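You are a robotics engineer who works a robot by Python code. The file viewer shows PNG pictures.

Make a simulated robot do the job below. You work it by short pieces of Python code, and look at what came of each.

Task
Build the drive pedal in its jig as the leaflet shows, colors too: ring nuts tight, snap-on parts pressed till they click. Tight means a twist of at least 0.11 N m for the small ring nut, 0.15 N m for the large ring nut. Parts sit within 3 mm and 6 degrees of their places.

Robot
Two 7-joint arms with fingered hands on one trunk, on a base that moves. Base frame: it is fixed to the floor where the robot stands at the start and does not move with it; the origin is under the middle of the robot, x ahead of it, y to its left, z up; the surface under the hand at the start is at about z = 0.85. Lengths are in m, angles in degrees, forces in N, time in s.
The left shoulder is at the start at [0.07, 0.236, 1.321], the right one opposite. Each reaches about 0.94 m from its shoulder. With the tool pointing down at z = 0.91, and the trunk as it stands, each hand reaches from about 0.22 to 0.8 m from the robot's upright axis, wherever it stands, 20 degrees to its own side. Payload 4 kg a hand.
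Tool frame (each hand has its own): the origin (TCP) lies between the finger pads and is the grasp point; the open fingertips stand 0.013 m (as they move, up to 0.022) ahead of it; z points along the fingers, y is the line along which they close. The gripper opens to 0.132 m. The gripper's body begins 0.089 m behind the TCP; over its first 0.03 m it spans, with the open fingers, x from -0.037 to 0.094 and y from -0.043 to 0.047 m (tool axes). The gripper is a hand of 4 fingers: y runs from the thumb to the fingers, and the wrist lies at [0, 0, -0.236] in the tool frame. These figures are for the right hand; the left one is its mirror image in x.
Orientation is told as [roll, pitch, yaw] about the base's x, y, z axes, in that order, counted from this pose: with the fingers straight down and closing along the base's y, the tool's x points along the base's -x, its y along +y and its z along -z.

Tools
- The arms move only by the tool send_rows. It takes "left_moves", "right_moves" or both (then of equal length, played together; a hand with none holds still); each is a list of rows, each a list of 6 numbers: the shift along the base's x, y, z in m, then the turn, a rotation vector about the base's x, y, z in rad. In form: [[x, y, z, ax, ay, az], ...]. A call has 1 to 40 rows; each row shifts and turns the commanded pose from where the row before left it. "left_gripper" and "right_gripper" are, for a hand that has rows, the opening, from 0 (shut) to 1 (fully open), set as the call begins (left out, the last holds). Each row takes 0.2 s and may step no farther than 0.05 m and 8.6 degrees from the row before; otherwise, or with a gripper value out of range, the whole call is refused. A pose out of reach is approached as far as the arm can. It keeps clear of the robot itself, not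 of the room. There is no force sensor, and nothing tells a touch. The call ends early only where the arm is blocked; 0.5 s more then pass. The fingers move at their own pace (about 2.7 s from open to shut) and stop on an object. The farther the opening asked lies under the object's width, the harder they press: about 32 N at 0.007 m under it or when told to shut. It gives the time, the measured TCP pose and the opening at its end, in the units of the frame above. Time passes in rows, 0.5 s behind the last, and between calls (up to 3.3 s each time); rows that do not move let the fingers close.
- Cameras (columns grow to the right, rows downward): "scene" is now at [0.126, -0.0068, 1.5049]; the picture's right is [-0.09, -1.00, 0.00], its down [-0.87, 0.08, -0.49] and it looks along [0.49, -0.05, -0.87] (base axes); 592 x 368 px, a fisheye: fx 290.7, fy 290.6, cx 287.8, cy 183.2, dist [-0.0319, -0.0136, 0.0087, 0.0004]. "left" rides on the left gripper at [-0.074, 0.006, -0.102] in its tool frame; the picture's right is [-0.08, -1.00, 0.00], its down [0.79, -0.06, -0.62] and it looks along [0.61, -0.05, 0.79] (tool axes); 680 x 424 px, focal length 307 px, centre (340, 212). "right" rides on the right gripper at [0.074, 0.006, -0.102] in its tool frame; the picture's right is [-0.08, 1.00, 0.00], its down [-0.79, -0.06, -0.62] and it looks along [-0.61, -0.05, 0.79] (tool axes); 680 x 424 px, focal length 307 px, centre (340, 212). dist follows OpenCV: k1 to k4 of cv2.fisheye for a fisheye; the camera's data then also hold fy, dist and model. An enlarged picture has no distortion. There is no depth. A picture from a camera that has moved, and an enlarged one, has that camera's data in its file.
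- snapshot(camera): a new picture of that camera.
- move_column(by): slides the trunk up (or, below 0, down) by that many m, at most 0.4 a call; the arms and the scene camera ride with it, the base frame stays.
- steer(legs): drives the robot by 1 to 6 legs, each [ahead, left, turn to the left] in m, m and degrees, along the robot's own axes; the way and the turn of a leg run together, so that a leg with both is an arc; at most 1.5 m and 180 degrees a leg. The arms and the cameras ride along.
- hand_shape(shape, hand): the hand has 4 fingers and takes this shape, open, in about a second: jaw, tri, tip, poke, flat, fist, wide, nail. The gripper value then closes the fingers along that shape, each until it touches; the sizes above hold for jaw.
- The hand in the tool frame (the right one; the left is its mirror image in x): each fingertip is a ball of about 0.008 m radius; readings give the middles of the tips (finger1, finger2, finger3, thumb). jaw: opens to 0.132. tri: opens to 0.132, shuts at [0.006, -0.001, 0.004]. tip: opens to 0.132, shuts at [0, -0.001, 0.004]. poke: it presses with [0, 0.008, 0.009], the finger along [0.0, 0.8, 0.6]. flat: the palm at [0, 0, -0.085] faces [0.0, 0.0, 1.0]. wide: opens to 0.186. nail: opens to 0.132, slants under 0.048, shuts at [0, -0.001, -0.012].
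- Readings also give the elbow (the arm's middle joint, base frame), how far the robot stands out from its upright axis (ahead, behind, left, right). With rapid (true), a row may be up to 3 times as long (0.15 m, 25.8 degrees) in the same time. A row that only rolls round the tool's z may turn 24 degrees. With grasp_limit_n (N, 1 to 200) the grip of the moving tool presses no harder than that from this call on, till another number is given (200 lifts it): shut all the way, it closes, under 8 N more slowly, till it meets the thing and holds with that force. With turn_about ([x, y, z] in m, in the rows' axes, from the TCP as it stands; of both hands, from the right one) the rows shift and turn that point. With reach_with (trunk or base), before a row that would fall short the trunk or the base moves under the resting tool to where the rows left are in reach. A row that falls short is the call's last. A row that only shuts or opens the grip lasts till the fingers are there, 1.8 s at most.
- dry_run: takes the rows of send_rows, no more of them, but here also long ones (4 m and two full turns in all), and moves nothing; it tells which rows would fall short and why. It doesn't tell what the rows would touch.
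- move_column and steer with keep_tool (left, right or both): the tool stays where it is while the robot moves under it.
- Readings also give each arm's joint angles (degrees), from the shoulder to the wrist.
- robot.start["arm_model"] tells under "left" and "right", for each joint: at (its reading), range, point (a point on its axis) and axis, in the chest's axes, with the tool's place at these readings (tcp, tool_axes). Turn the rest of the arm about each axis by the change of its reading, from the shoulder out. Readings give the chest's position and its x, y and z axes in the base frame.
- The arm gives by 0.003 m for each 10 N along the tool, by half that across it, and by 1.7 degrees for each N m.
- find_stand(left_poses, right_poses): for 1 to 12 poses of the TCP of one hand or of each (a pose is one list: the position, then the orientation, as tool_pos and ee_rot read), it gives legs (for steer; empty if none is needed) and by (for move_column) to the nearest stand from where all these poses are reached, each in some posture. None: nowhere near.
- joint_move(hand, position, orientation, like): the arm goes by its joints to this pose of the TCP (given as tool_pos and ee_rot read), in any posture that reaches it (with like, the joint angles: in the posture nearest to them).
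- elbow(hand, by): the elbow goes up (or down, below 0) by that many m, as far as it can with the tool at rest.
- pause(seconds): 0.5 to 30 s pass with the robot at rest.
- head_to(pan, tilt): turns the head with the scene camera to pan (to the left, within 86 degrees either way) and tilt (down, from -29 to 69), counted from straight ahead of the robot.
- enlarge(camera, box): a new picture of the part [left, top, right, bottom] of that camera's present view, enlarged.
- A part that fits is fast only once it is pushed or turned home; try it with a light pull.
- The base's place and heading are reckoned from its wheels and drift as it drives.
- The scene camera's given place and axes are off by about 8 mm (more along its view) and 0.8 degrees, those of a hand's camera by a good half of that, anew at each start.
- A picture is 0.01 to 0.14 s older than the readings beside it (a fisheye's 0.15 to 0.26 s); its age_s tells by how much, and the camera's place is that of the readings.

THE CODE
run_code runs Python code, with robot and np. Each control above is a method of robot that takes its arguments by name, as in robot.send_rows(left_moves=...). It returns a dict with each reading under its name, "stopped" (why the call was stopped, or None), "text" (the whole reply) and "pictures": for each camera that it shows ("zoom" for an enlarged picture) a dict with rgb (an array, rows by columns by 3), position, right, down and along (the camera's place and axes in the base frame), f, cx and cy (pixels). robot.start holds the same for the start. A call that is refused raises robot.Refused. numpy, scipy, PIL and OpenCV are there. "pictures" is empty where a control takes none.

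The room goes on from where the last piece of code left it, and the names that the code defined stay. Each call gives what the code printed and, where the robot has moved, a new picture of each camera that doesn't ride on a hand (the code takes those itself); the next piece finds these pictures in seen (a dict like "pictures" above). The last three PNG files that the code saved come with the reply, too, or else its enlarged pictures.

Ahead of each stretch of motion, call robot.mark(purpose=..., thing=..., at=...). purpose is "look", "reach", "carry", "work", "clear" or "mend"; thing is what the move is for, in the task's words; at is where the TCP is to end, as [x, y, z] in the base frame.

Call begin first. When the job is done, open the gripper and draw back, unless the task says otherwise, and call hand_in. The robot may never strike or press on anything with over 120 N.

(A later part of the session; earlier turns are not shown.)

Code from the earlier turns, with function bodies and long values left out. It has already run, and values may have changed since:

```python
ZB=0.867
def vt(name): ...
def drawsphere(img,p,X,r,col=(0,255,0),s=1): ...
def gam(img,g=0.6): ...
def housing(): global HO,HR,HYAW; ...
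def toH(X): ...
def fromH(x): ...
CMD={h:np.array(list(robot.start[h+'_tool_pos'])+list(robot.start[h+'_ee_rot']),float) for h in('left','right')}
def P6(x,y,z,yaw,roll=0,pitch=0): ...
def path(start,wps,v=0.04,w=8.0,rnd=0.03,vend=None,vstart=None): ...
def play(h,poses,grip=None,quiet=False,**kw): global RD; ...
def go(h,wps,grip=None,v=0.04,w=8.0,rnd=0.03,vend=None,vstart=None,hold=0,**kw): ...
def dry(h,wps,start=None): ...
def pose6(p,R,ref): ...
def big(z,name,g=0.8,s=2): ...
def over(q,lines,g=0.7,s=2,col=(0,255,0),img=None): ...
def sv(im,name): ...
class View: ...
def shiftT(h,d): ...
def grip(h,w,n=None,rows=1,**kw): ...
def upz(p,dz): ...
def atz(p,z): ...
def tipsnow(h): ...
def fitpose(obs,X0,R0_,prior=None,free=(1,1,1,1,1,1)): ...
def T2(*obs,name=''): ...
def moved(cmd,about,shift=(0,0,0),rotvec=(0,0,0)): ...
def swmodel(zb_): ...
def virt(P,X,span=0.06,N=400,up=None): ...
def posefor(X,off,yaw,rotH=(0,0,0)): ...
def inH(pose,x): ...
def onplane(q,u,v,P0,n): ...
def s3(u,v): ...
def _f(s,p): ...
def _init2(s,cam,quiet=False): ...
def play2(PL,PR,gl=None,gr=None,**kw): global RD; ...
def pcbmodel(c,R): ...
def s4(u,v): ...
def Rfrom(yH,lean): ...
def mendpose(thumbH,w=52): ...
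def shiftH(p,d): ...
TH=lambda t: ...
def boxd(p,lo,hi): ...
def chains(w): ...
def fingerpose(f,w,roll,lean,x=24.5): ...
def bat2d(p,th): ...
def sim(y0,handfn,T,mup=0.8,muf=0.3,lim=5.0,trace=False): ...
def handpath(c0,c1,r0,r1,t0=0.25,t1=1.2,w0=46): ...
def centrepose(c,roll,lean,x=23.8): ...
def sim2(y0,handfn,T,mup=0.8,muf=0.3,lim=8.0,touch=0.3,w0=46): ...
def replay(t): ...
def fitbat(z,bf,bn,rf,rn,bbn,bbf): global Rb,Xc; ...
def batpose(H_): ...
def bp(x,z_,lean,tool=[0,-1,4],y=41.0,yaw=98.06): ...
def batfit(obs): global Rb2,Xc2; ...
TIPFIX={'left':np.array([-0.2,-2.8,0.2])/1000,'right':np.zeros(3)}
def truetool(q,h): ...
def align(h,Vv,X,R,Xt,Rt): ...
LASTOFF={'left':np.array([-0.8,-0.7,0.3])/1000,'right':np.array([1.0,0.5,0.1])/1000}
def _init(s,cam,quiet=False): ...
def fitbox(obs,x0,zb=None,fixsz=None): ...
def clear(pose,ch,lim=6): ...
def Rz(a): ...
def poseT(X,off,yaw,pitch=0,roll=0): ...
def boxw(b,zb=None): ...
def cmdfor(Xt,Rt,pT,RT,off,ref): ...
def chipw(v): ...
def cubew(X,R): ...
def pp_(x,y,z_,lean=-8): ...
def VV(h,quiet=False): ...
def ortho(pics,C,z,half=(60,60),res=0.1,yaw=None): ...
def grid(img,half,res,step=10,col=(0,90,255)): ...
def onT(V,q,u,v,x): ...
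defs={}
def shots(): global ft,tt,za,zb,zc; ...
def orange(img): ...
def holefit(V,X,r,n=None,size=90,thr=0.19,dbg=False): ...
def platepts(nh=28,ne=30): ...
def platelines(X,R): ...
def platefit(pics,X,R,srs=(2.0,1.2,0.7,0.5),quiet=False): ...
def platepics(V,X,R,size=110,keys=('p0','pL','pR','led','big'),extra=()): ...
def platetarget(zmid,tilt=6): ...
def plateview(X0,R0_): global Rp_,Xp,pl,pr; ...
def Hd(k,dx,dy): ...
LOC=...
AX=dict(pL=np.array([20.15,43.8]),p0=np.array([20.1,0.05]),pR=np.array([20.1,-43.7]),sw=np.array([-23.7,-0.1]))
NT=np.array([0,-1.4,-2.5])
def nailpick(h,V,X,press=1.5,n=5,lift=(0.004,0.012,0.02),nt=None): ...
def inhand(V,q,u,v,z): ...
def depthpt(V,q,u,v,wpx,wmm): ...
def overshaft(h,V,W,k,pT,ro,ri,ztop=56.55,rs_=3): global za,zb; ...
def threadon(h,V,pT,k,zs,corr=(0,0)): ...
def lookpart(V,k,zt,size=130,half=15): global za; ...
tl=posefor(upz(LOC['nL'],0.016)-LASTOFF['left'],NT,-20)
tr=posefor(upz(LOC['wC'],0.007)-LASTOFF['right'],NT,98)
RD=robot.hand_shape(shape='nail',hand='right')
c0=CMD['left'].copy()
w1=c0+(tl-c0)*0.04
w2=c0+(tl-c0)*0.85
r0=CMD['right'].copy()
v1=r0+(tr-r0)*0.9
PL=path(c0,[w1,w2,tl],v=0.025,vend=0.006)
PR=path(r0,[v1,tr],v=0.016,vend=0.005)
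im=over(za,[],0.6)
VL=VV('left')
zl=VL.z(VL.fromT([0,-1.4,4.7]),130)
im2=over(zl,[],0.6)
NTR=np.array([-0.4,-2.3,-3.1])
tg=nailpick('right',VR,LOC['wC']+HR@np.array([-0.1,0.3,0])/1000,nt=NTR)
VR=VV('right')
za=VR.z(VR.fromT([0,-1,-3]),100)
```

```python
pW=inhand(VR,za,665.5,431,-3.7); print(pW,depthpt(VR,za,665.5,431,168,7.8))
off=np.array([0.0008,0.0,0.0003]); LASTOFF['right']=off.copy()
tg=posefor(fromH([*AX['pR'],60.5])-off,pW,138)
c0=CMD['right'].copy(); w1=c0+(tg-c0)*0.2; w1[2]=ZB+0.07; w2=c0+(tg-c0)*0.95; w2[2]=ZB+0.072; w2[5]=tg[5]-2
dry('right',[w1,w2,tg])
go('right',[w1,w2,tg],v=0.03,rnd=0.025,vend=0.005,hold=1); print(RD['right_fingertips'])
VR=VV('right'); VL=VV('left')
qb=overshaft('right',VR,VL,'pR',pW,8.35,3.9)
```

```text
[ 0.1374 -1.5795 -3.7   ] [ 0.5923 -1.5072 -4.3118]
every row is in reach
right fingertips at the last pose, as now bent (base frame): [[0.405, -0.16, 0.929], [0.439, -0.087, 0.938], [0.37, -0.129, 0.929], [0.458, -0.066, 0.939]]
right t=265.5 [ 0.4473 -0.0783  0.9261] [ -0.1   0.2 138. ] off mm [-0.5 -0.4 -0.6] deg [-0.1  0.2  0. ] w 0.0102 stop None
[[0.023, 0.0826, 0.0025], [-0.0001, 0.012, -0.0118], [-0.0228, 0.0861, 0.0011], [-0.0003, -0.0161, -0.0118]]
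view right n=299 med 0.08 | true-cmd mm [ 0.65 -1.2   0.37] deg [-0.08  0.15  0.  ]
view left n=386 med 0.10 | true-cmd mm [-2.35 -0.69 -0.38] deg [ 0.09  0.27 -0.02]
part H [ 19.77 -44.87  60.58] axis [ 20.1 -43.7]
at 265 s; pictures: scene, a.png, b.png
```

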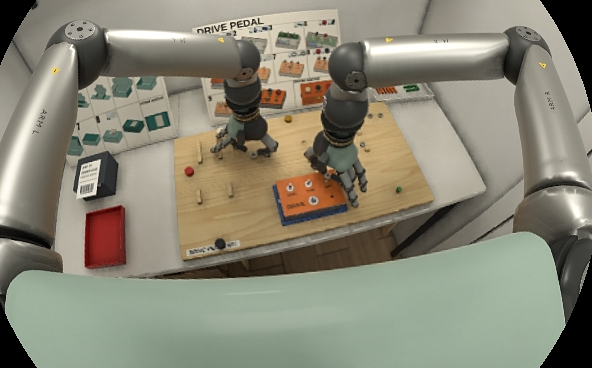

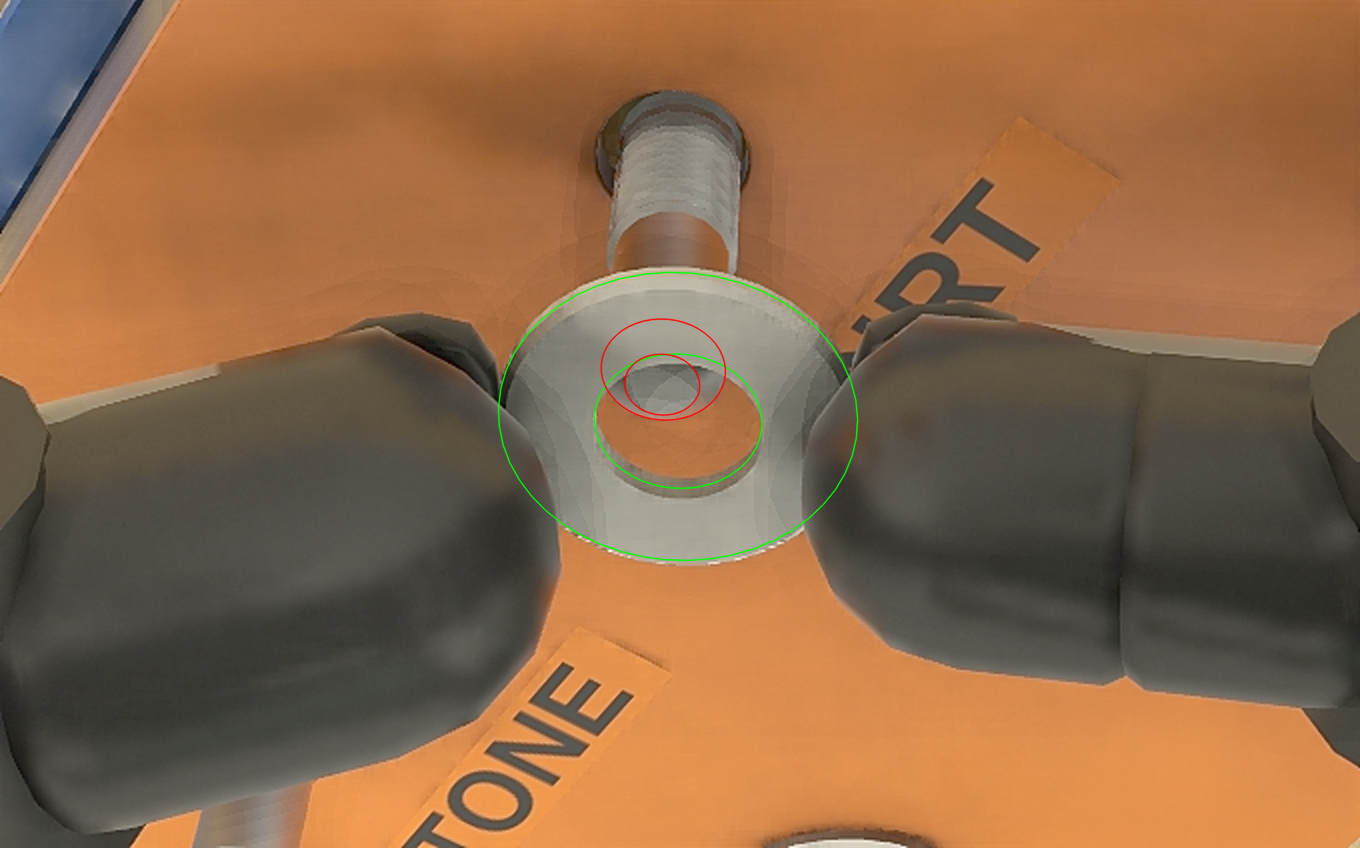

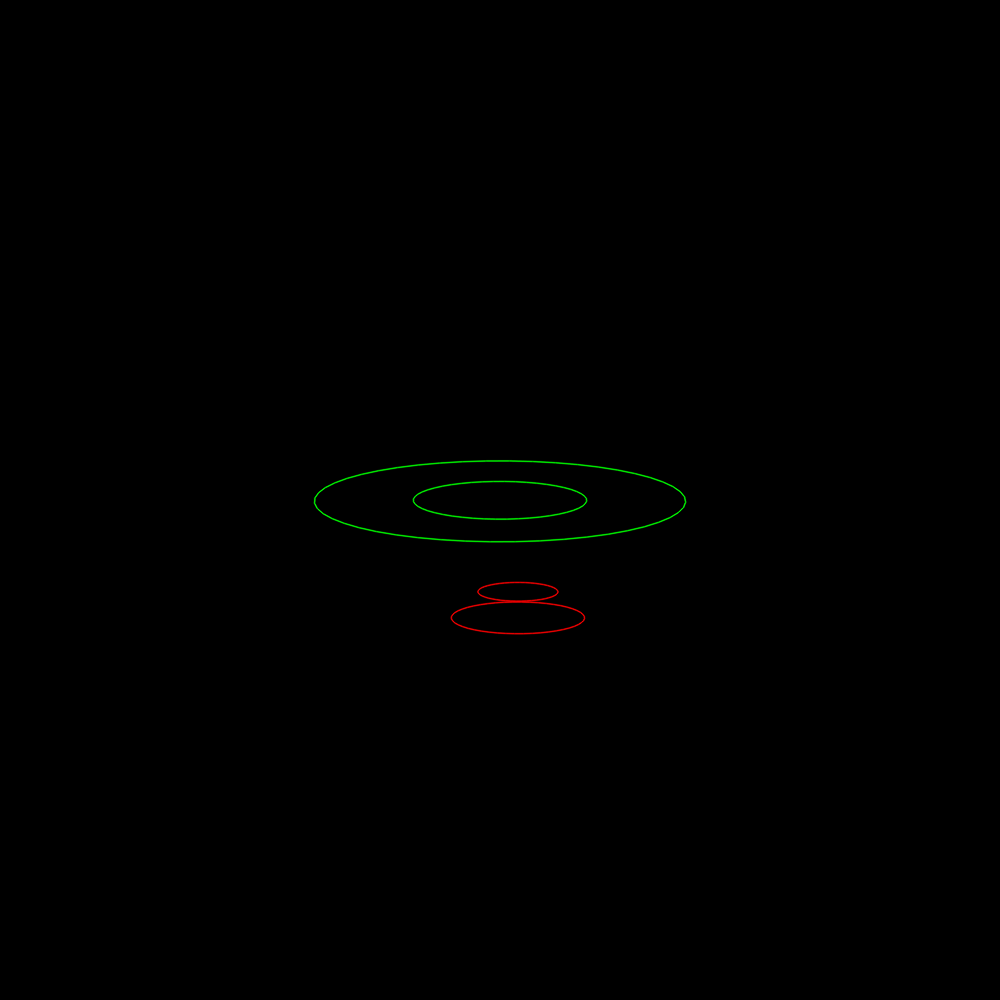

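```python
threadon('right',VR,pW,'pR',[58.5,55,51,47.5,44.5,41.5,39.3],corr=(-0.3,-0.25))
VR=VV('right'); VS=View('scene'); qb=overshaft('right',VR,VS,'pR',pW,8.35,3.9)
```

```text
right t=267.3 [ 0.4465 -0.0768  0.9053] [ -0.1   0.2 138. ] off mm [-1.2  0.2 -0.1] deg [-0.1  0.2  0. ] w 0.0099 stop None
view right n=258 med 0.07 | true-cmd mm [-0.05 -0.14  0.33] deg [-0.11  0.13 -0.03]
view scene n=1262 med 0.10
part H [ 19.26 -42.8   39.25] axis [ 20.1 -43.7]
at 267 s; pictures: scene, a.png, b.png
```

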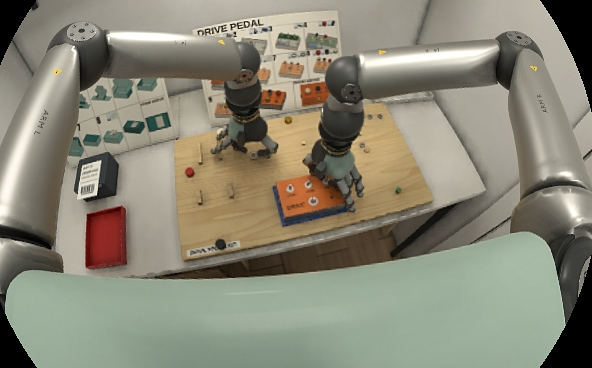

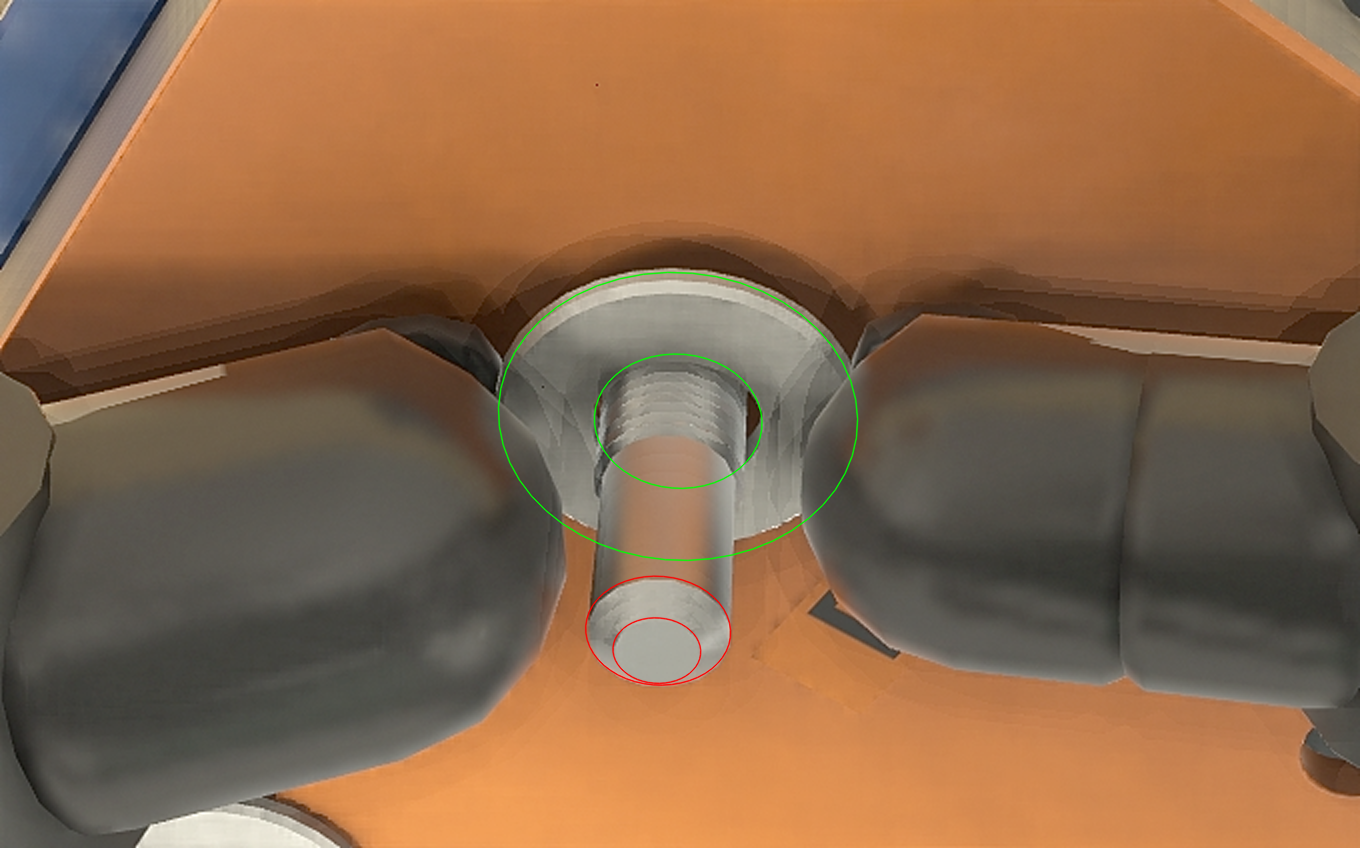

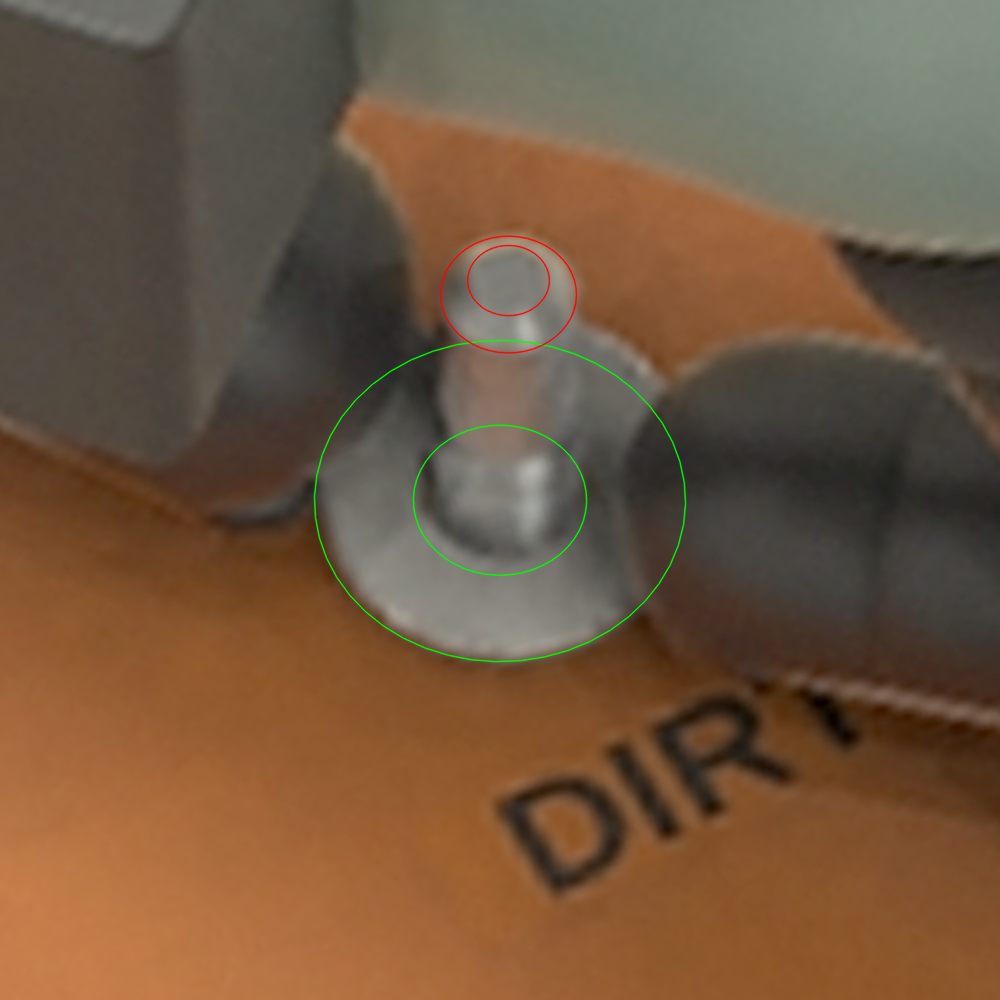

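```python
Cc=fromH([110,200,0])
ims=[p for nm in('S0','S1') for p in vt(nm)]
o=ortho(vt('S0'),Cc,ZB+0.0135,(170,130),0.35); o=grid(o,(170,130),0.35,20); sv(o,'a.png')
VL=VV('left'); zl=VL.z(LOC['nL']+[0,0,0.004],90); big(zl,'c.png',0.7)
o=ortho([zl],LOC['nL'],ZB,(16,16),0.05); o2=ortho([zl],LOC['nL'],ZB+0.008,(16,16),0.05)
sv(np.hstack([grid(gam(o,0.7),(16,16),0.05,5),grid(gam(o2,0.7),(16,16),0.05,5)]),'b.png'); print(toH(zl['position'])-toH(LOC['nL']))
```

```text
view left n=389 med 0.10 | true-cmd mm [-2.29 -0.74 -0.68] deg [ 0.1   0.29 -0.02]
[ 69.4935 -25.4357 113.9297]
at 267 s; pictures: a.png, c.png, b.png
```

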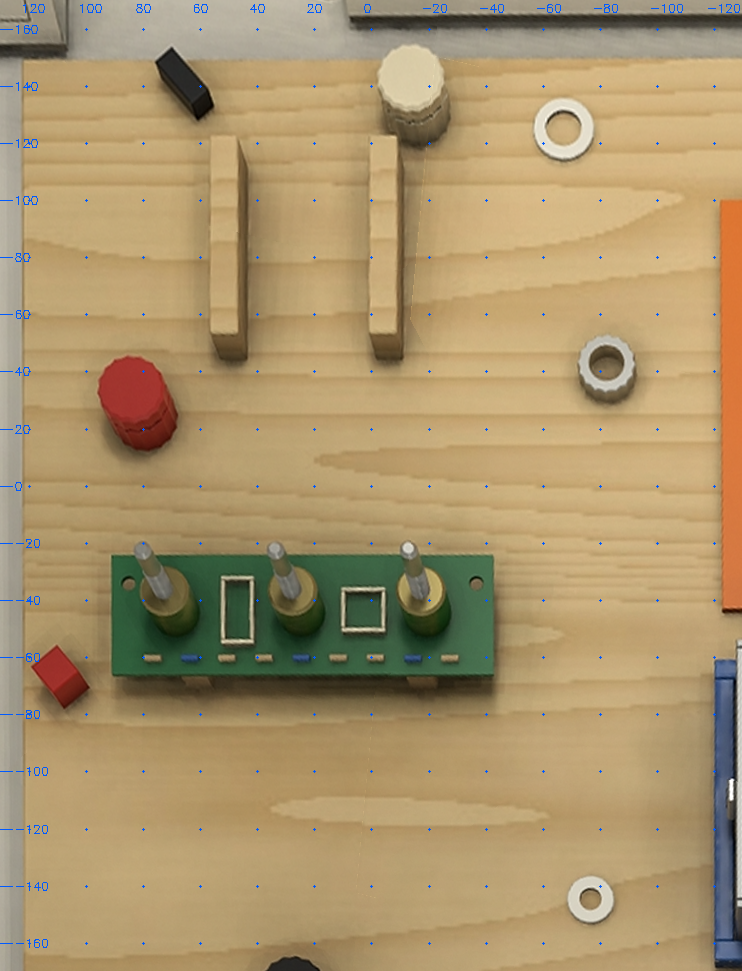

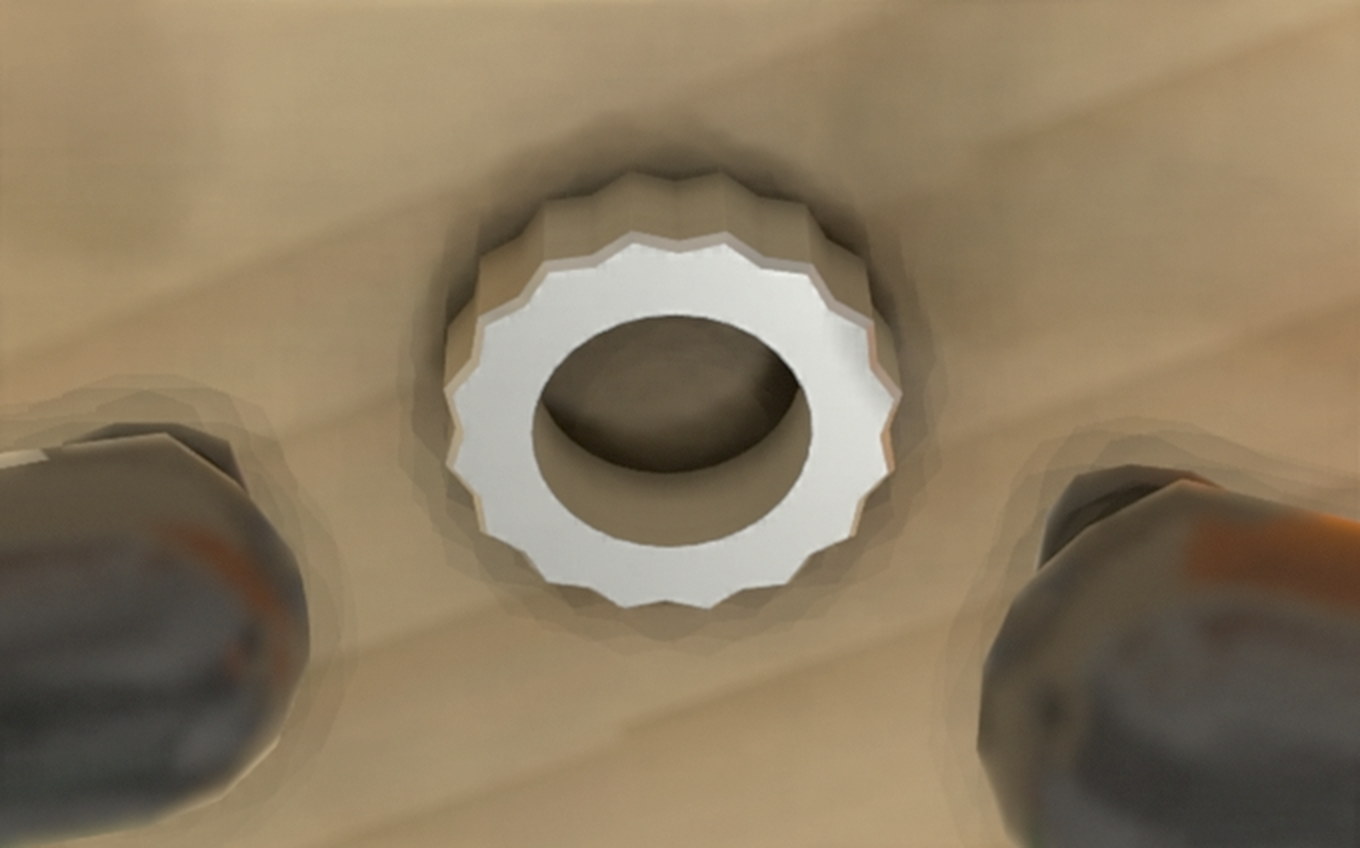

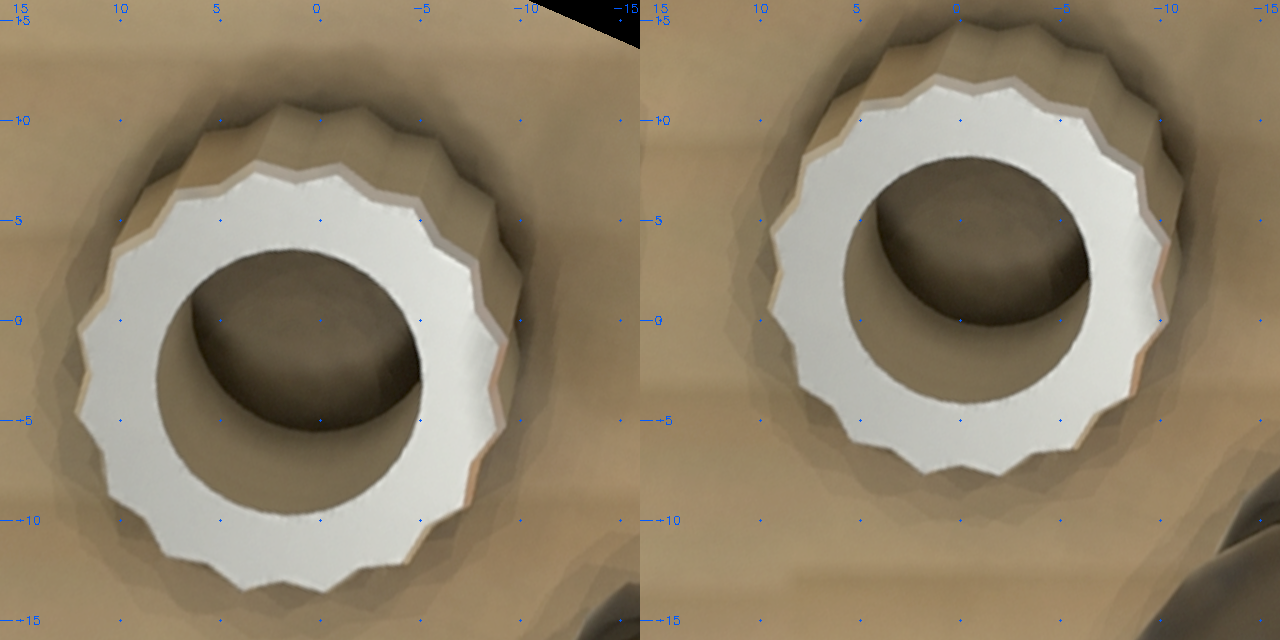

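```python
c0=CMD['right'].copy()
robot.mark(purpose='clear',thing='small washer',at=[float(x) for x in upz(c0,0.03)[:3]])
play('right',[shiftH(c0,[0.5,-0.6,-0.3]),shiftH(c0,[0.5,-0.6,2])],grip=0.022)
LOC['nL']=LOC['nL']+HR@np.array([0.65,0.15,0])/1000
LASTOFF['left']=np.array([-0.0026,-0.0014,-0.0004])
tl=posefor(upz(LOC['nL'],0.0036)-LASTOFF['left'],NT+[-0.6,0,0],26)
tr=P6(*fromH([118,-182,90]),138)
robot.mark(purpose='reach',thing='large ring nut',at=[float(x) for x in tl[:3]])
l0=CMD['left'].copy(); w1=tl.copy(); w1[2]=l0[2]-0.001; w1[5]-=5
r0=CMD['right'].copy(); v1=upz(r0,0.036)
PL=path(l0,[w1,tl],v=0.005,rnd=0.003,vend=0.003); PR=path(r0,[v1,tr],v=0.03,rnd=0.012,vend=0.008); print(len(PL),len(PR))
play2(PL+[PL[-1]],PR)
VL=VV('left'); print(VL.toT(LOC['nL'])); za=VL.z(VL.fromT([0,-1,-3]),110); big(za,'a.png',0.6)
LASTOFF['right']=np.array([0.0,0.0,0.0]); VR=VV('right'); big(VR.z(fromH([0,0,40]),100),'b.png',0.8)
```

```text
right t=268.8 [ 0.4476 -0.0766  0.9082] [ -0.2   0.2 138. ] off mm [-0.7  0.9  0.8] deg [-0.2  0.2  0. ] w 0.0217 stop None
8 9
left t=271.1 [0.5591 0.0961 0.8717] [ 0.2 -0.2 25.8] off mm [-3.2  0.   0. ] deg [ 0.2 -0.2 -0.2] w 0.0254 stop None
right t=271.1 [ 0.5654 -0.1993  0.9606] [ -0.2  -0.1 137.8] off mm [-0.7  0.7  0.4] deg [-0.2 -0.1 -0.2] w 0.0214 stop None
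view left n=246 med 0.12 | true-cmd mm [-2.82 -1.97 -0.12] deg [ 0.14 -0.19 -0.23]
[-1.0501 -0.9874  1.3788]
view right n=796 med 0.11 | true-cmd mm [-0.19 -0.15  0.07] deg [-0.13 -0.12 -0.02]
at 271 s; pictures: scene, a.png, b.png
```

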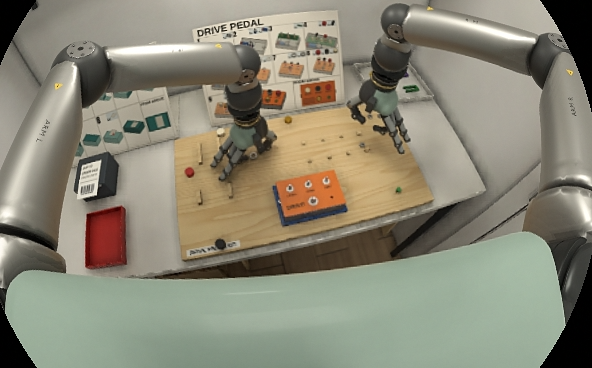

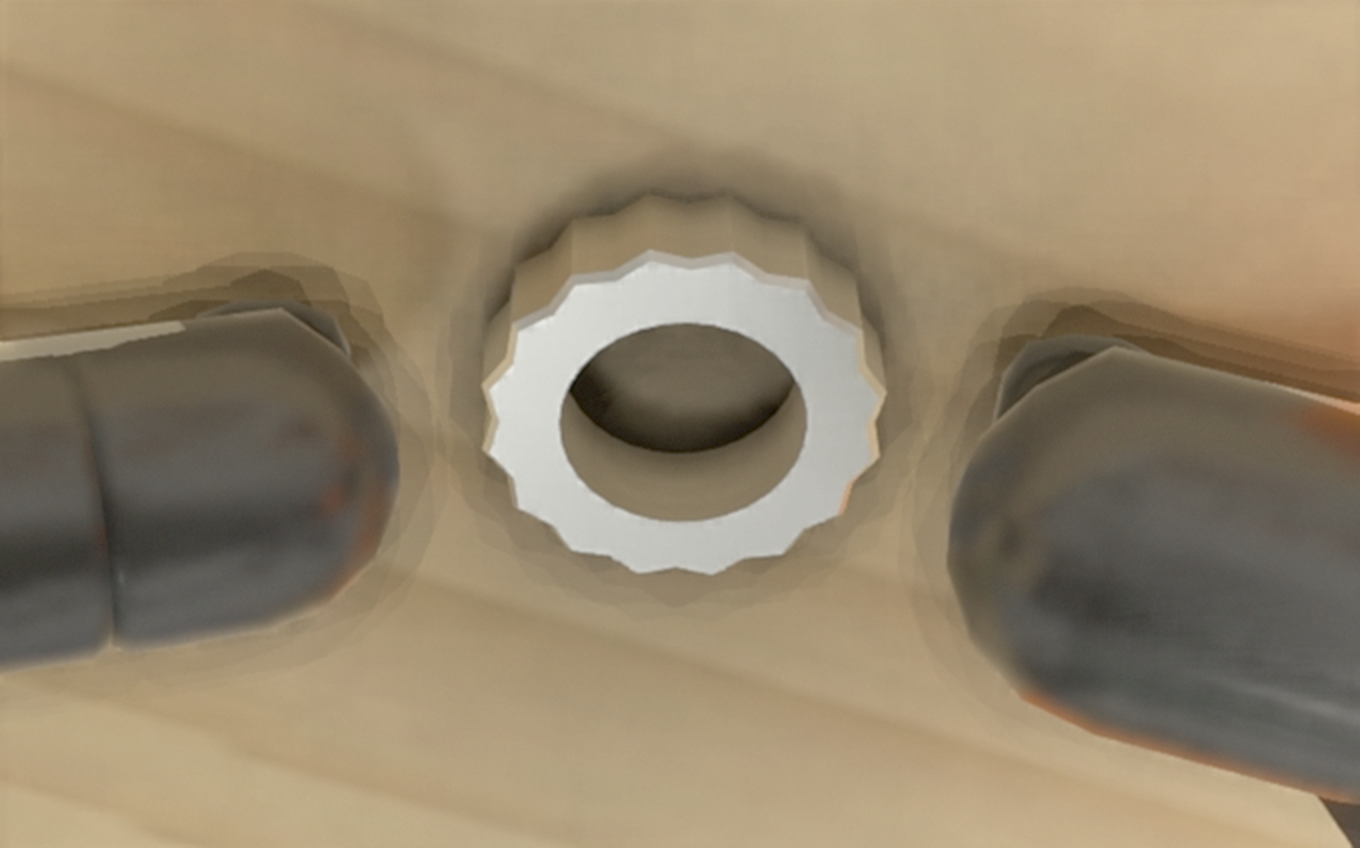

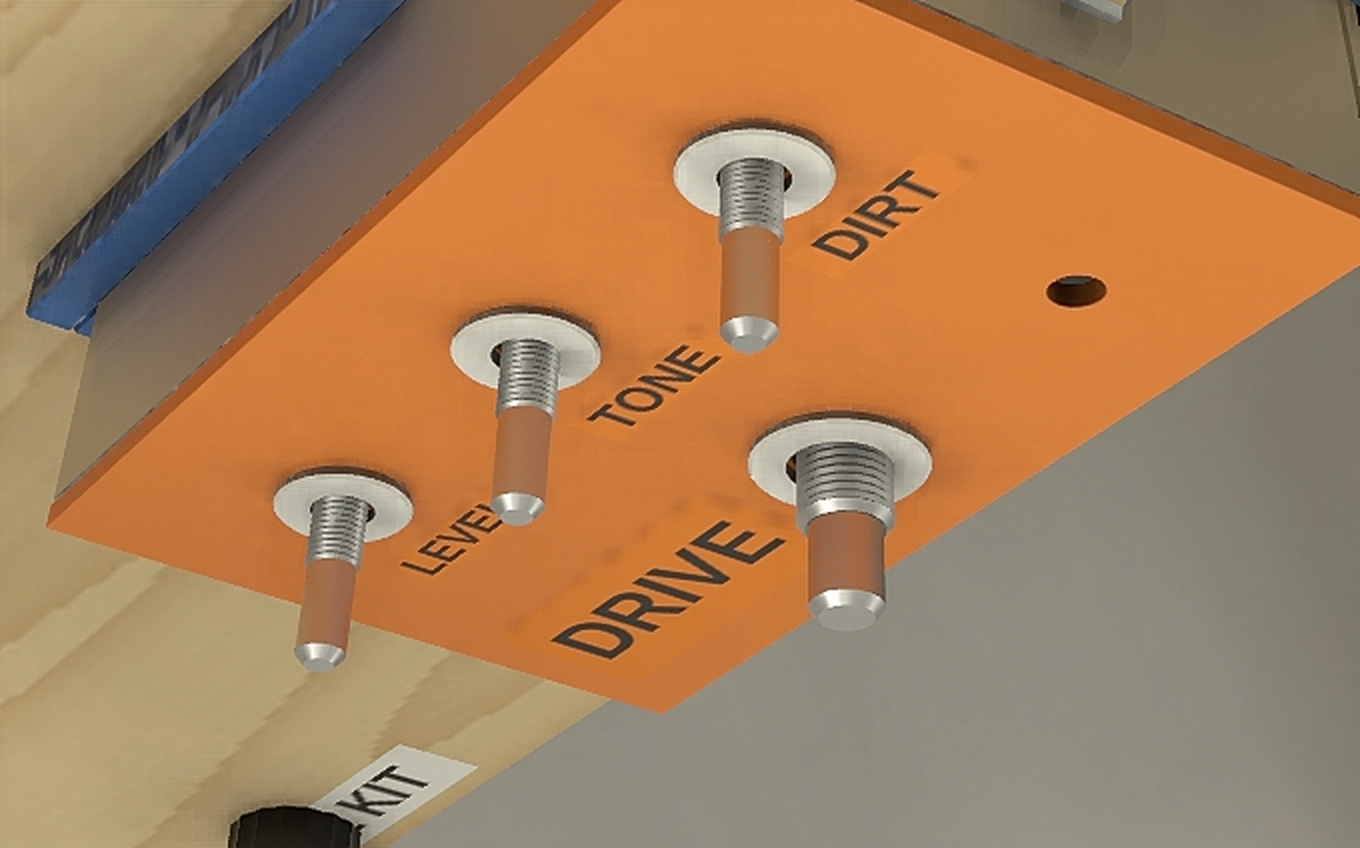

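```python
play('left',[shiftT('left',[-0.7,0.3,0.9])])
grip('left',0,5)
c0=CMD['left'].copy()
robot.mark(purpose='carry',thing='large ring nut',at=[float(x) for x in fromH([*AX['sw'],46])])
play('left',[upz(c0,z) for z in(0.005,0.013,0.021)]); print(RD['left_fingertips'])
VL=VV('left'); za=VL.z(VL.fromT([0,-1,-3]),100); big(za,'a.png',0.6)
```

```text
left t=271.8 [0.5602 0.0969 0.8694] [ 0.2 -0.2 25.7] off mm [-2.6  0.2 -1.4] deg [ 0.2 -0.2 -0.3] w 0.0254 stop None
left t=273.1 [0.5603 0.0972 0.8699] [ 0.2 -0.2 25.7] off mm [-2.5  0.5 -0.9] deg [ 0.2 -0.2 -0.3] w 0.0141 stop None
  tips [0.0003, 0.0139, -0.0108] [-0.0004, -0.018, -0.0125]
left t=274.2 [0.5607 0.0969 0.8908] [ 0.  -0.1 25.9] off mm [-2.1  0.2 -1. ] deg [ 0.  -0.1 -0.1] w 0.0138 stop None
[[-0.0236, 0.0815, 0.0009], [0.0005, 0.0152, -0.0108], [0.0227, 0.0856, -0.0001], [-0.0004, -0.018, -0.0125]]
view left n=348 med 0.11 | true-cmd mm [-2.18 -1.12 -0.61] deg [-0.06  0.02 -0.26]
at 274 s; pictures: scene, a.png
```

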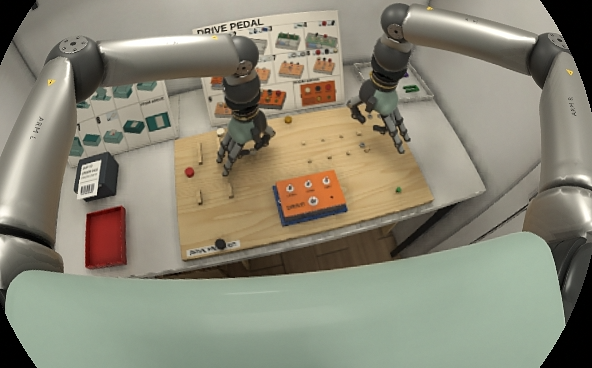

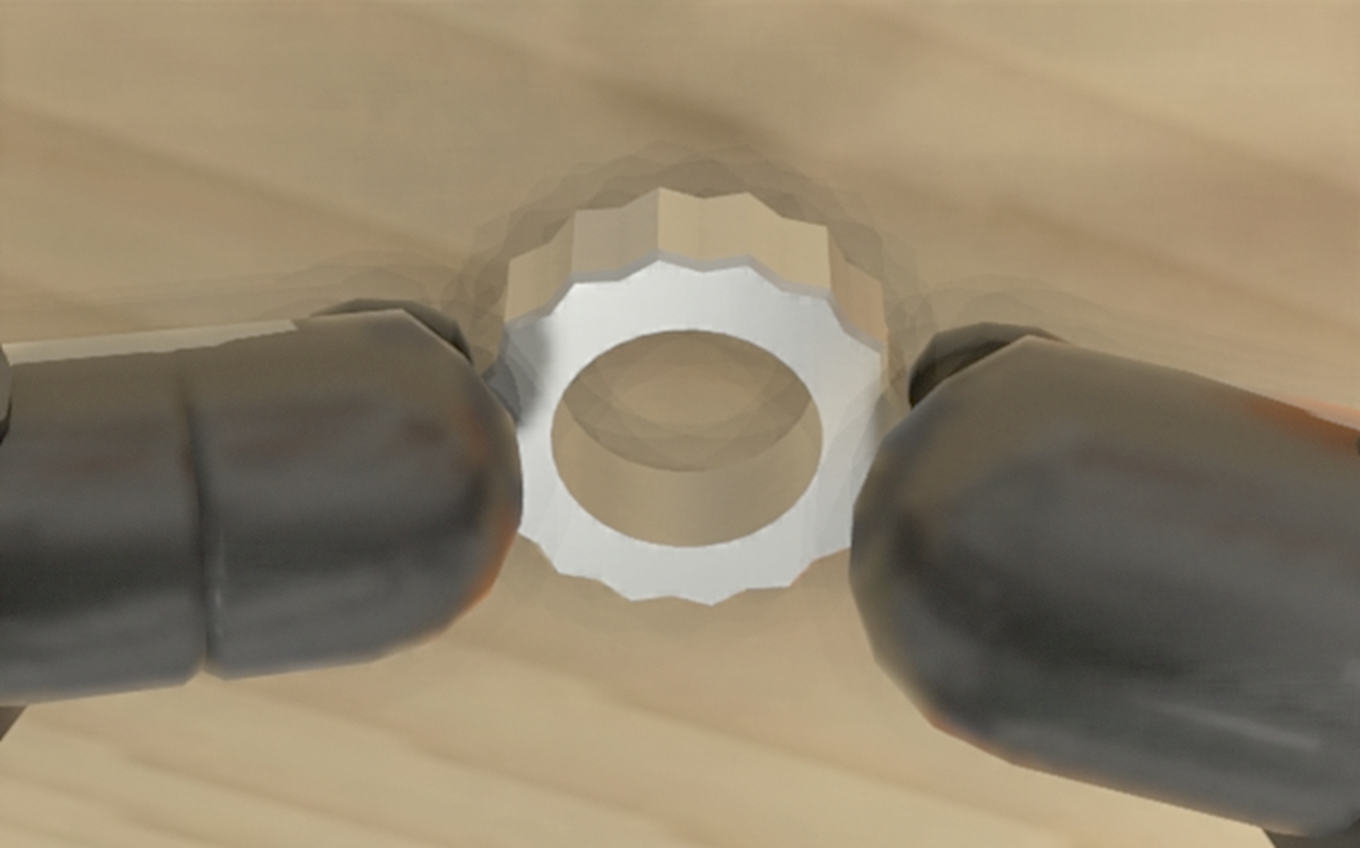

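```python
pN=inhand(VL,za,687,439,-5.8); print(pN,depthpt(VL,za,687,439,271,12.5))
off=np.array([-0.0018,-0.0013,-0.0002]); LASTOFF['left']=off.copy()
tg=posefor(fromH([*AX['sw'],65.5])-off,pN,66)
c0=CMD['left'].copy(); w1=c0+(tg-c0)*0.2; w1[2]=ZB+0.076; w2=c0+(tg-c0)*0.96; w2[2]=ZB+0.076
go('left',[w1,w2,tg],v=0.035,rnd=0.03,vend=0.005,hold=1); print(RD['left_fingertips'])
VL=VV('left'); VR=VV('right')
qb=overshaft('left',VL,VR,'sw',pN,10.3,6.25,55.8,4.4)
```

```text
[-1.2974 -1.112  -5.8   ] [-1.07   -1.1409 -5.4959]
left t=276.6 [ 0.3974 -0.0387  0.9301] [ 0.1 -0.2 65.7] off mm [-3.1  0.5  0. ] deg [ 0.1 -0.2 -0.3] w 0.0134 stop None
[[-0.0232, 0.0822, 0.0017], [0.0005, 0.0145, -0.0114], [0.0231, 0.0833, 0.0015], [0.0005, -0.0182, -0.0116]]
view left n=210 med 0.10 | true-cmd mm [-1.85 -1.07 -0.41] deg [ 0.11 -0.12 -0.32]
view right n=845 med 0.10 | true-cmd mm [-0.16  0.15 -0.15] deg [-0.13 -0.04 -0.03]
part H [-23.71   0.11  65.29] axis [-23.7  -0.1]
at 277 s; pictures: scene, a.png, b.png
```

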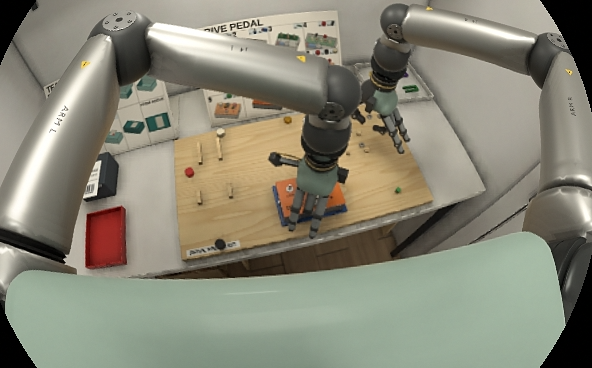

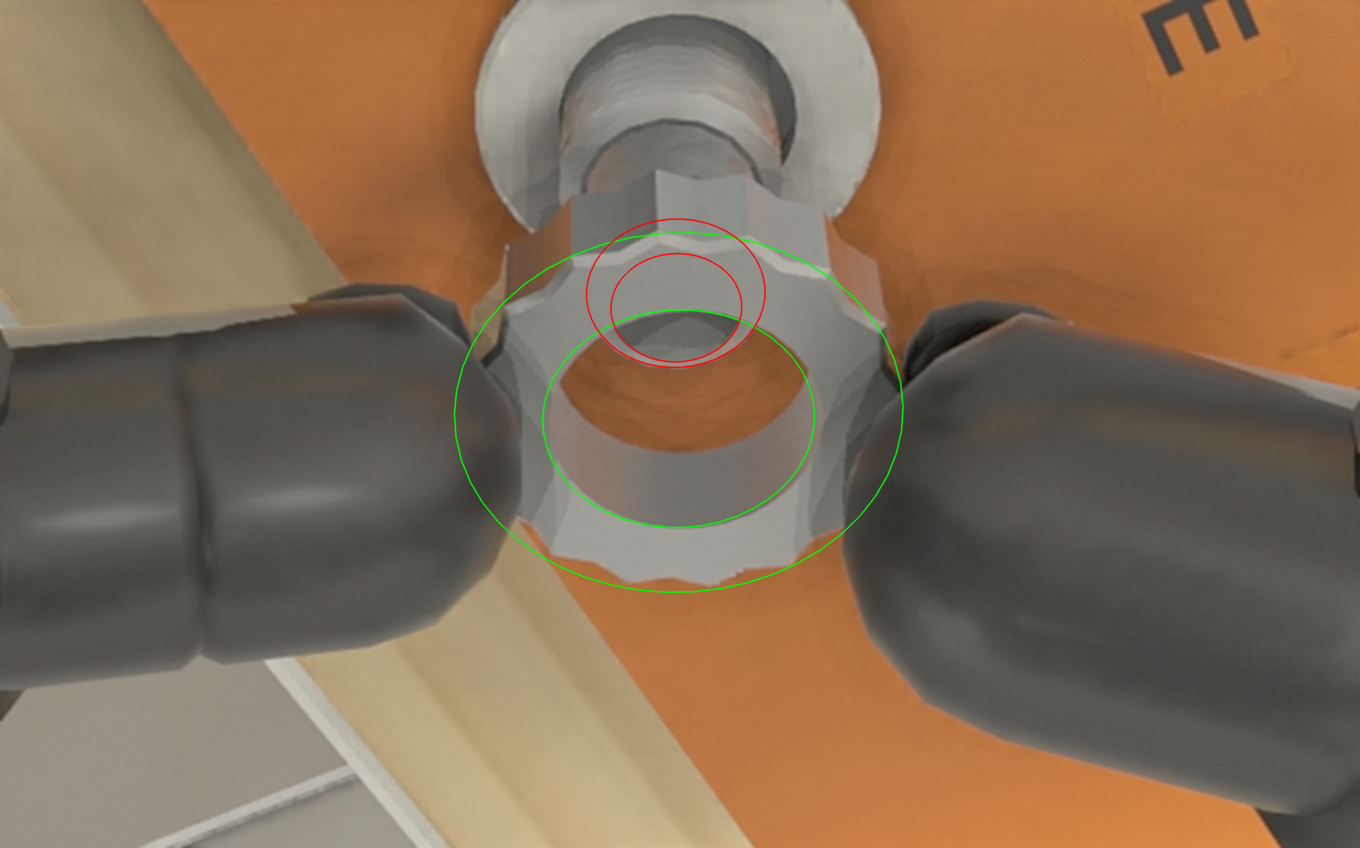

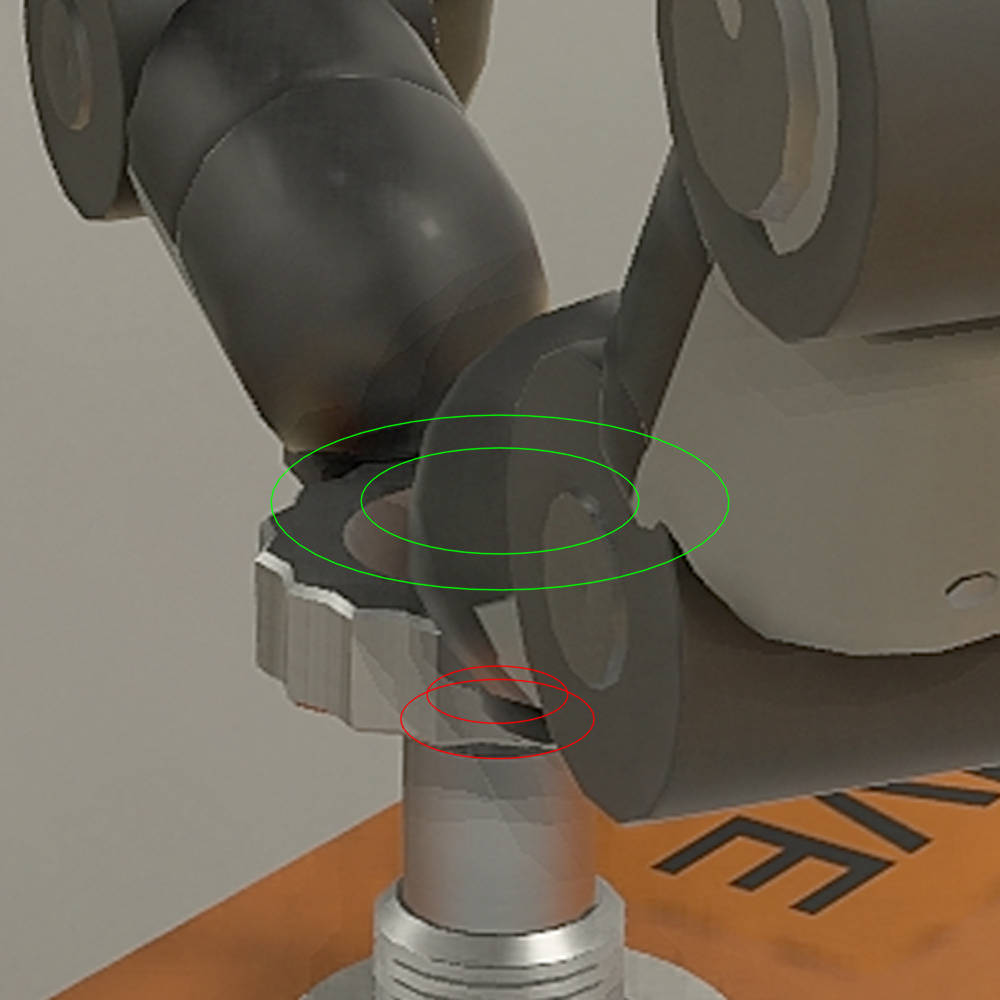

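```python
Xn=T2((za,679,425),(qb,484,533),name='nut top'); pN=VL.toT(Xn); print(pN)
threadon('left',VL,pN,'sw',[62,58.5,55,52,50.3],corr=(-0.2,0.1))
VL=VV('left'); VR=VV('right')
qb=overshaft('left',VL,VR,'sw',pN,10.3,6.25,55.8,4.4)
```

```text
nut top H [-24.05  -0.84  64.  ] W [ 0.4    -0.0406  0.9342] err 0.14
[-0.3147 -1.3308 -4.5036]
left t=277.8 [ 0.3978 -0.0381  0.9163] [ 0.1 -0.2 65.5] off mm [-2.7  0.3 -0.1] deg [ 0.1 -0.2 -0.5] w 0.0134 stop None
view left n=140 med 0.08 | true-cmd mm [-1.75 -1.17 -0.11] deg [ 0.08 -0.04 -0.37]
view right n=829 med 0.10 | true-cmd mm [-0.2   0.01 -0.18] deg [-0.13 -0.05 -0.03]
part H [-23.82  -0.11  50.6 ] axis [-23.7  -0.1]
at 278 s; pictures: scene, a.png, b.png
```

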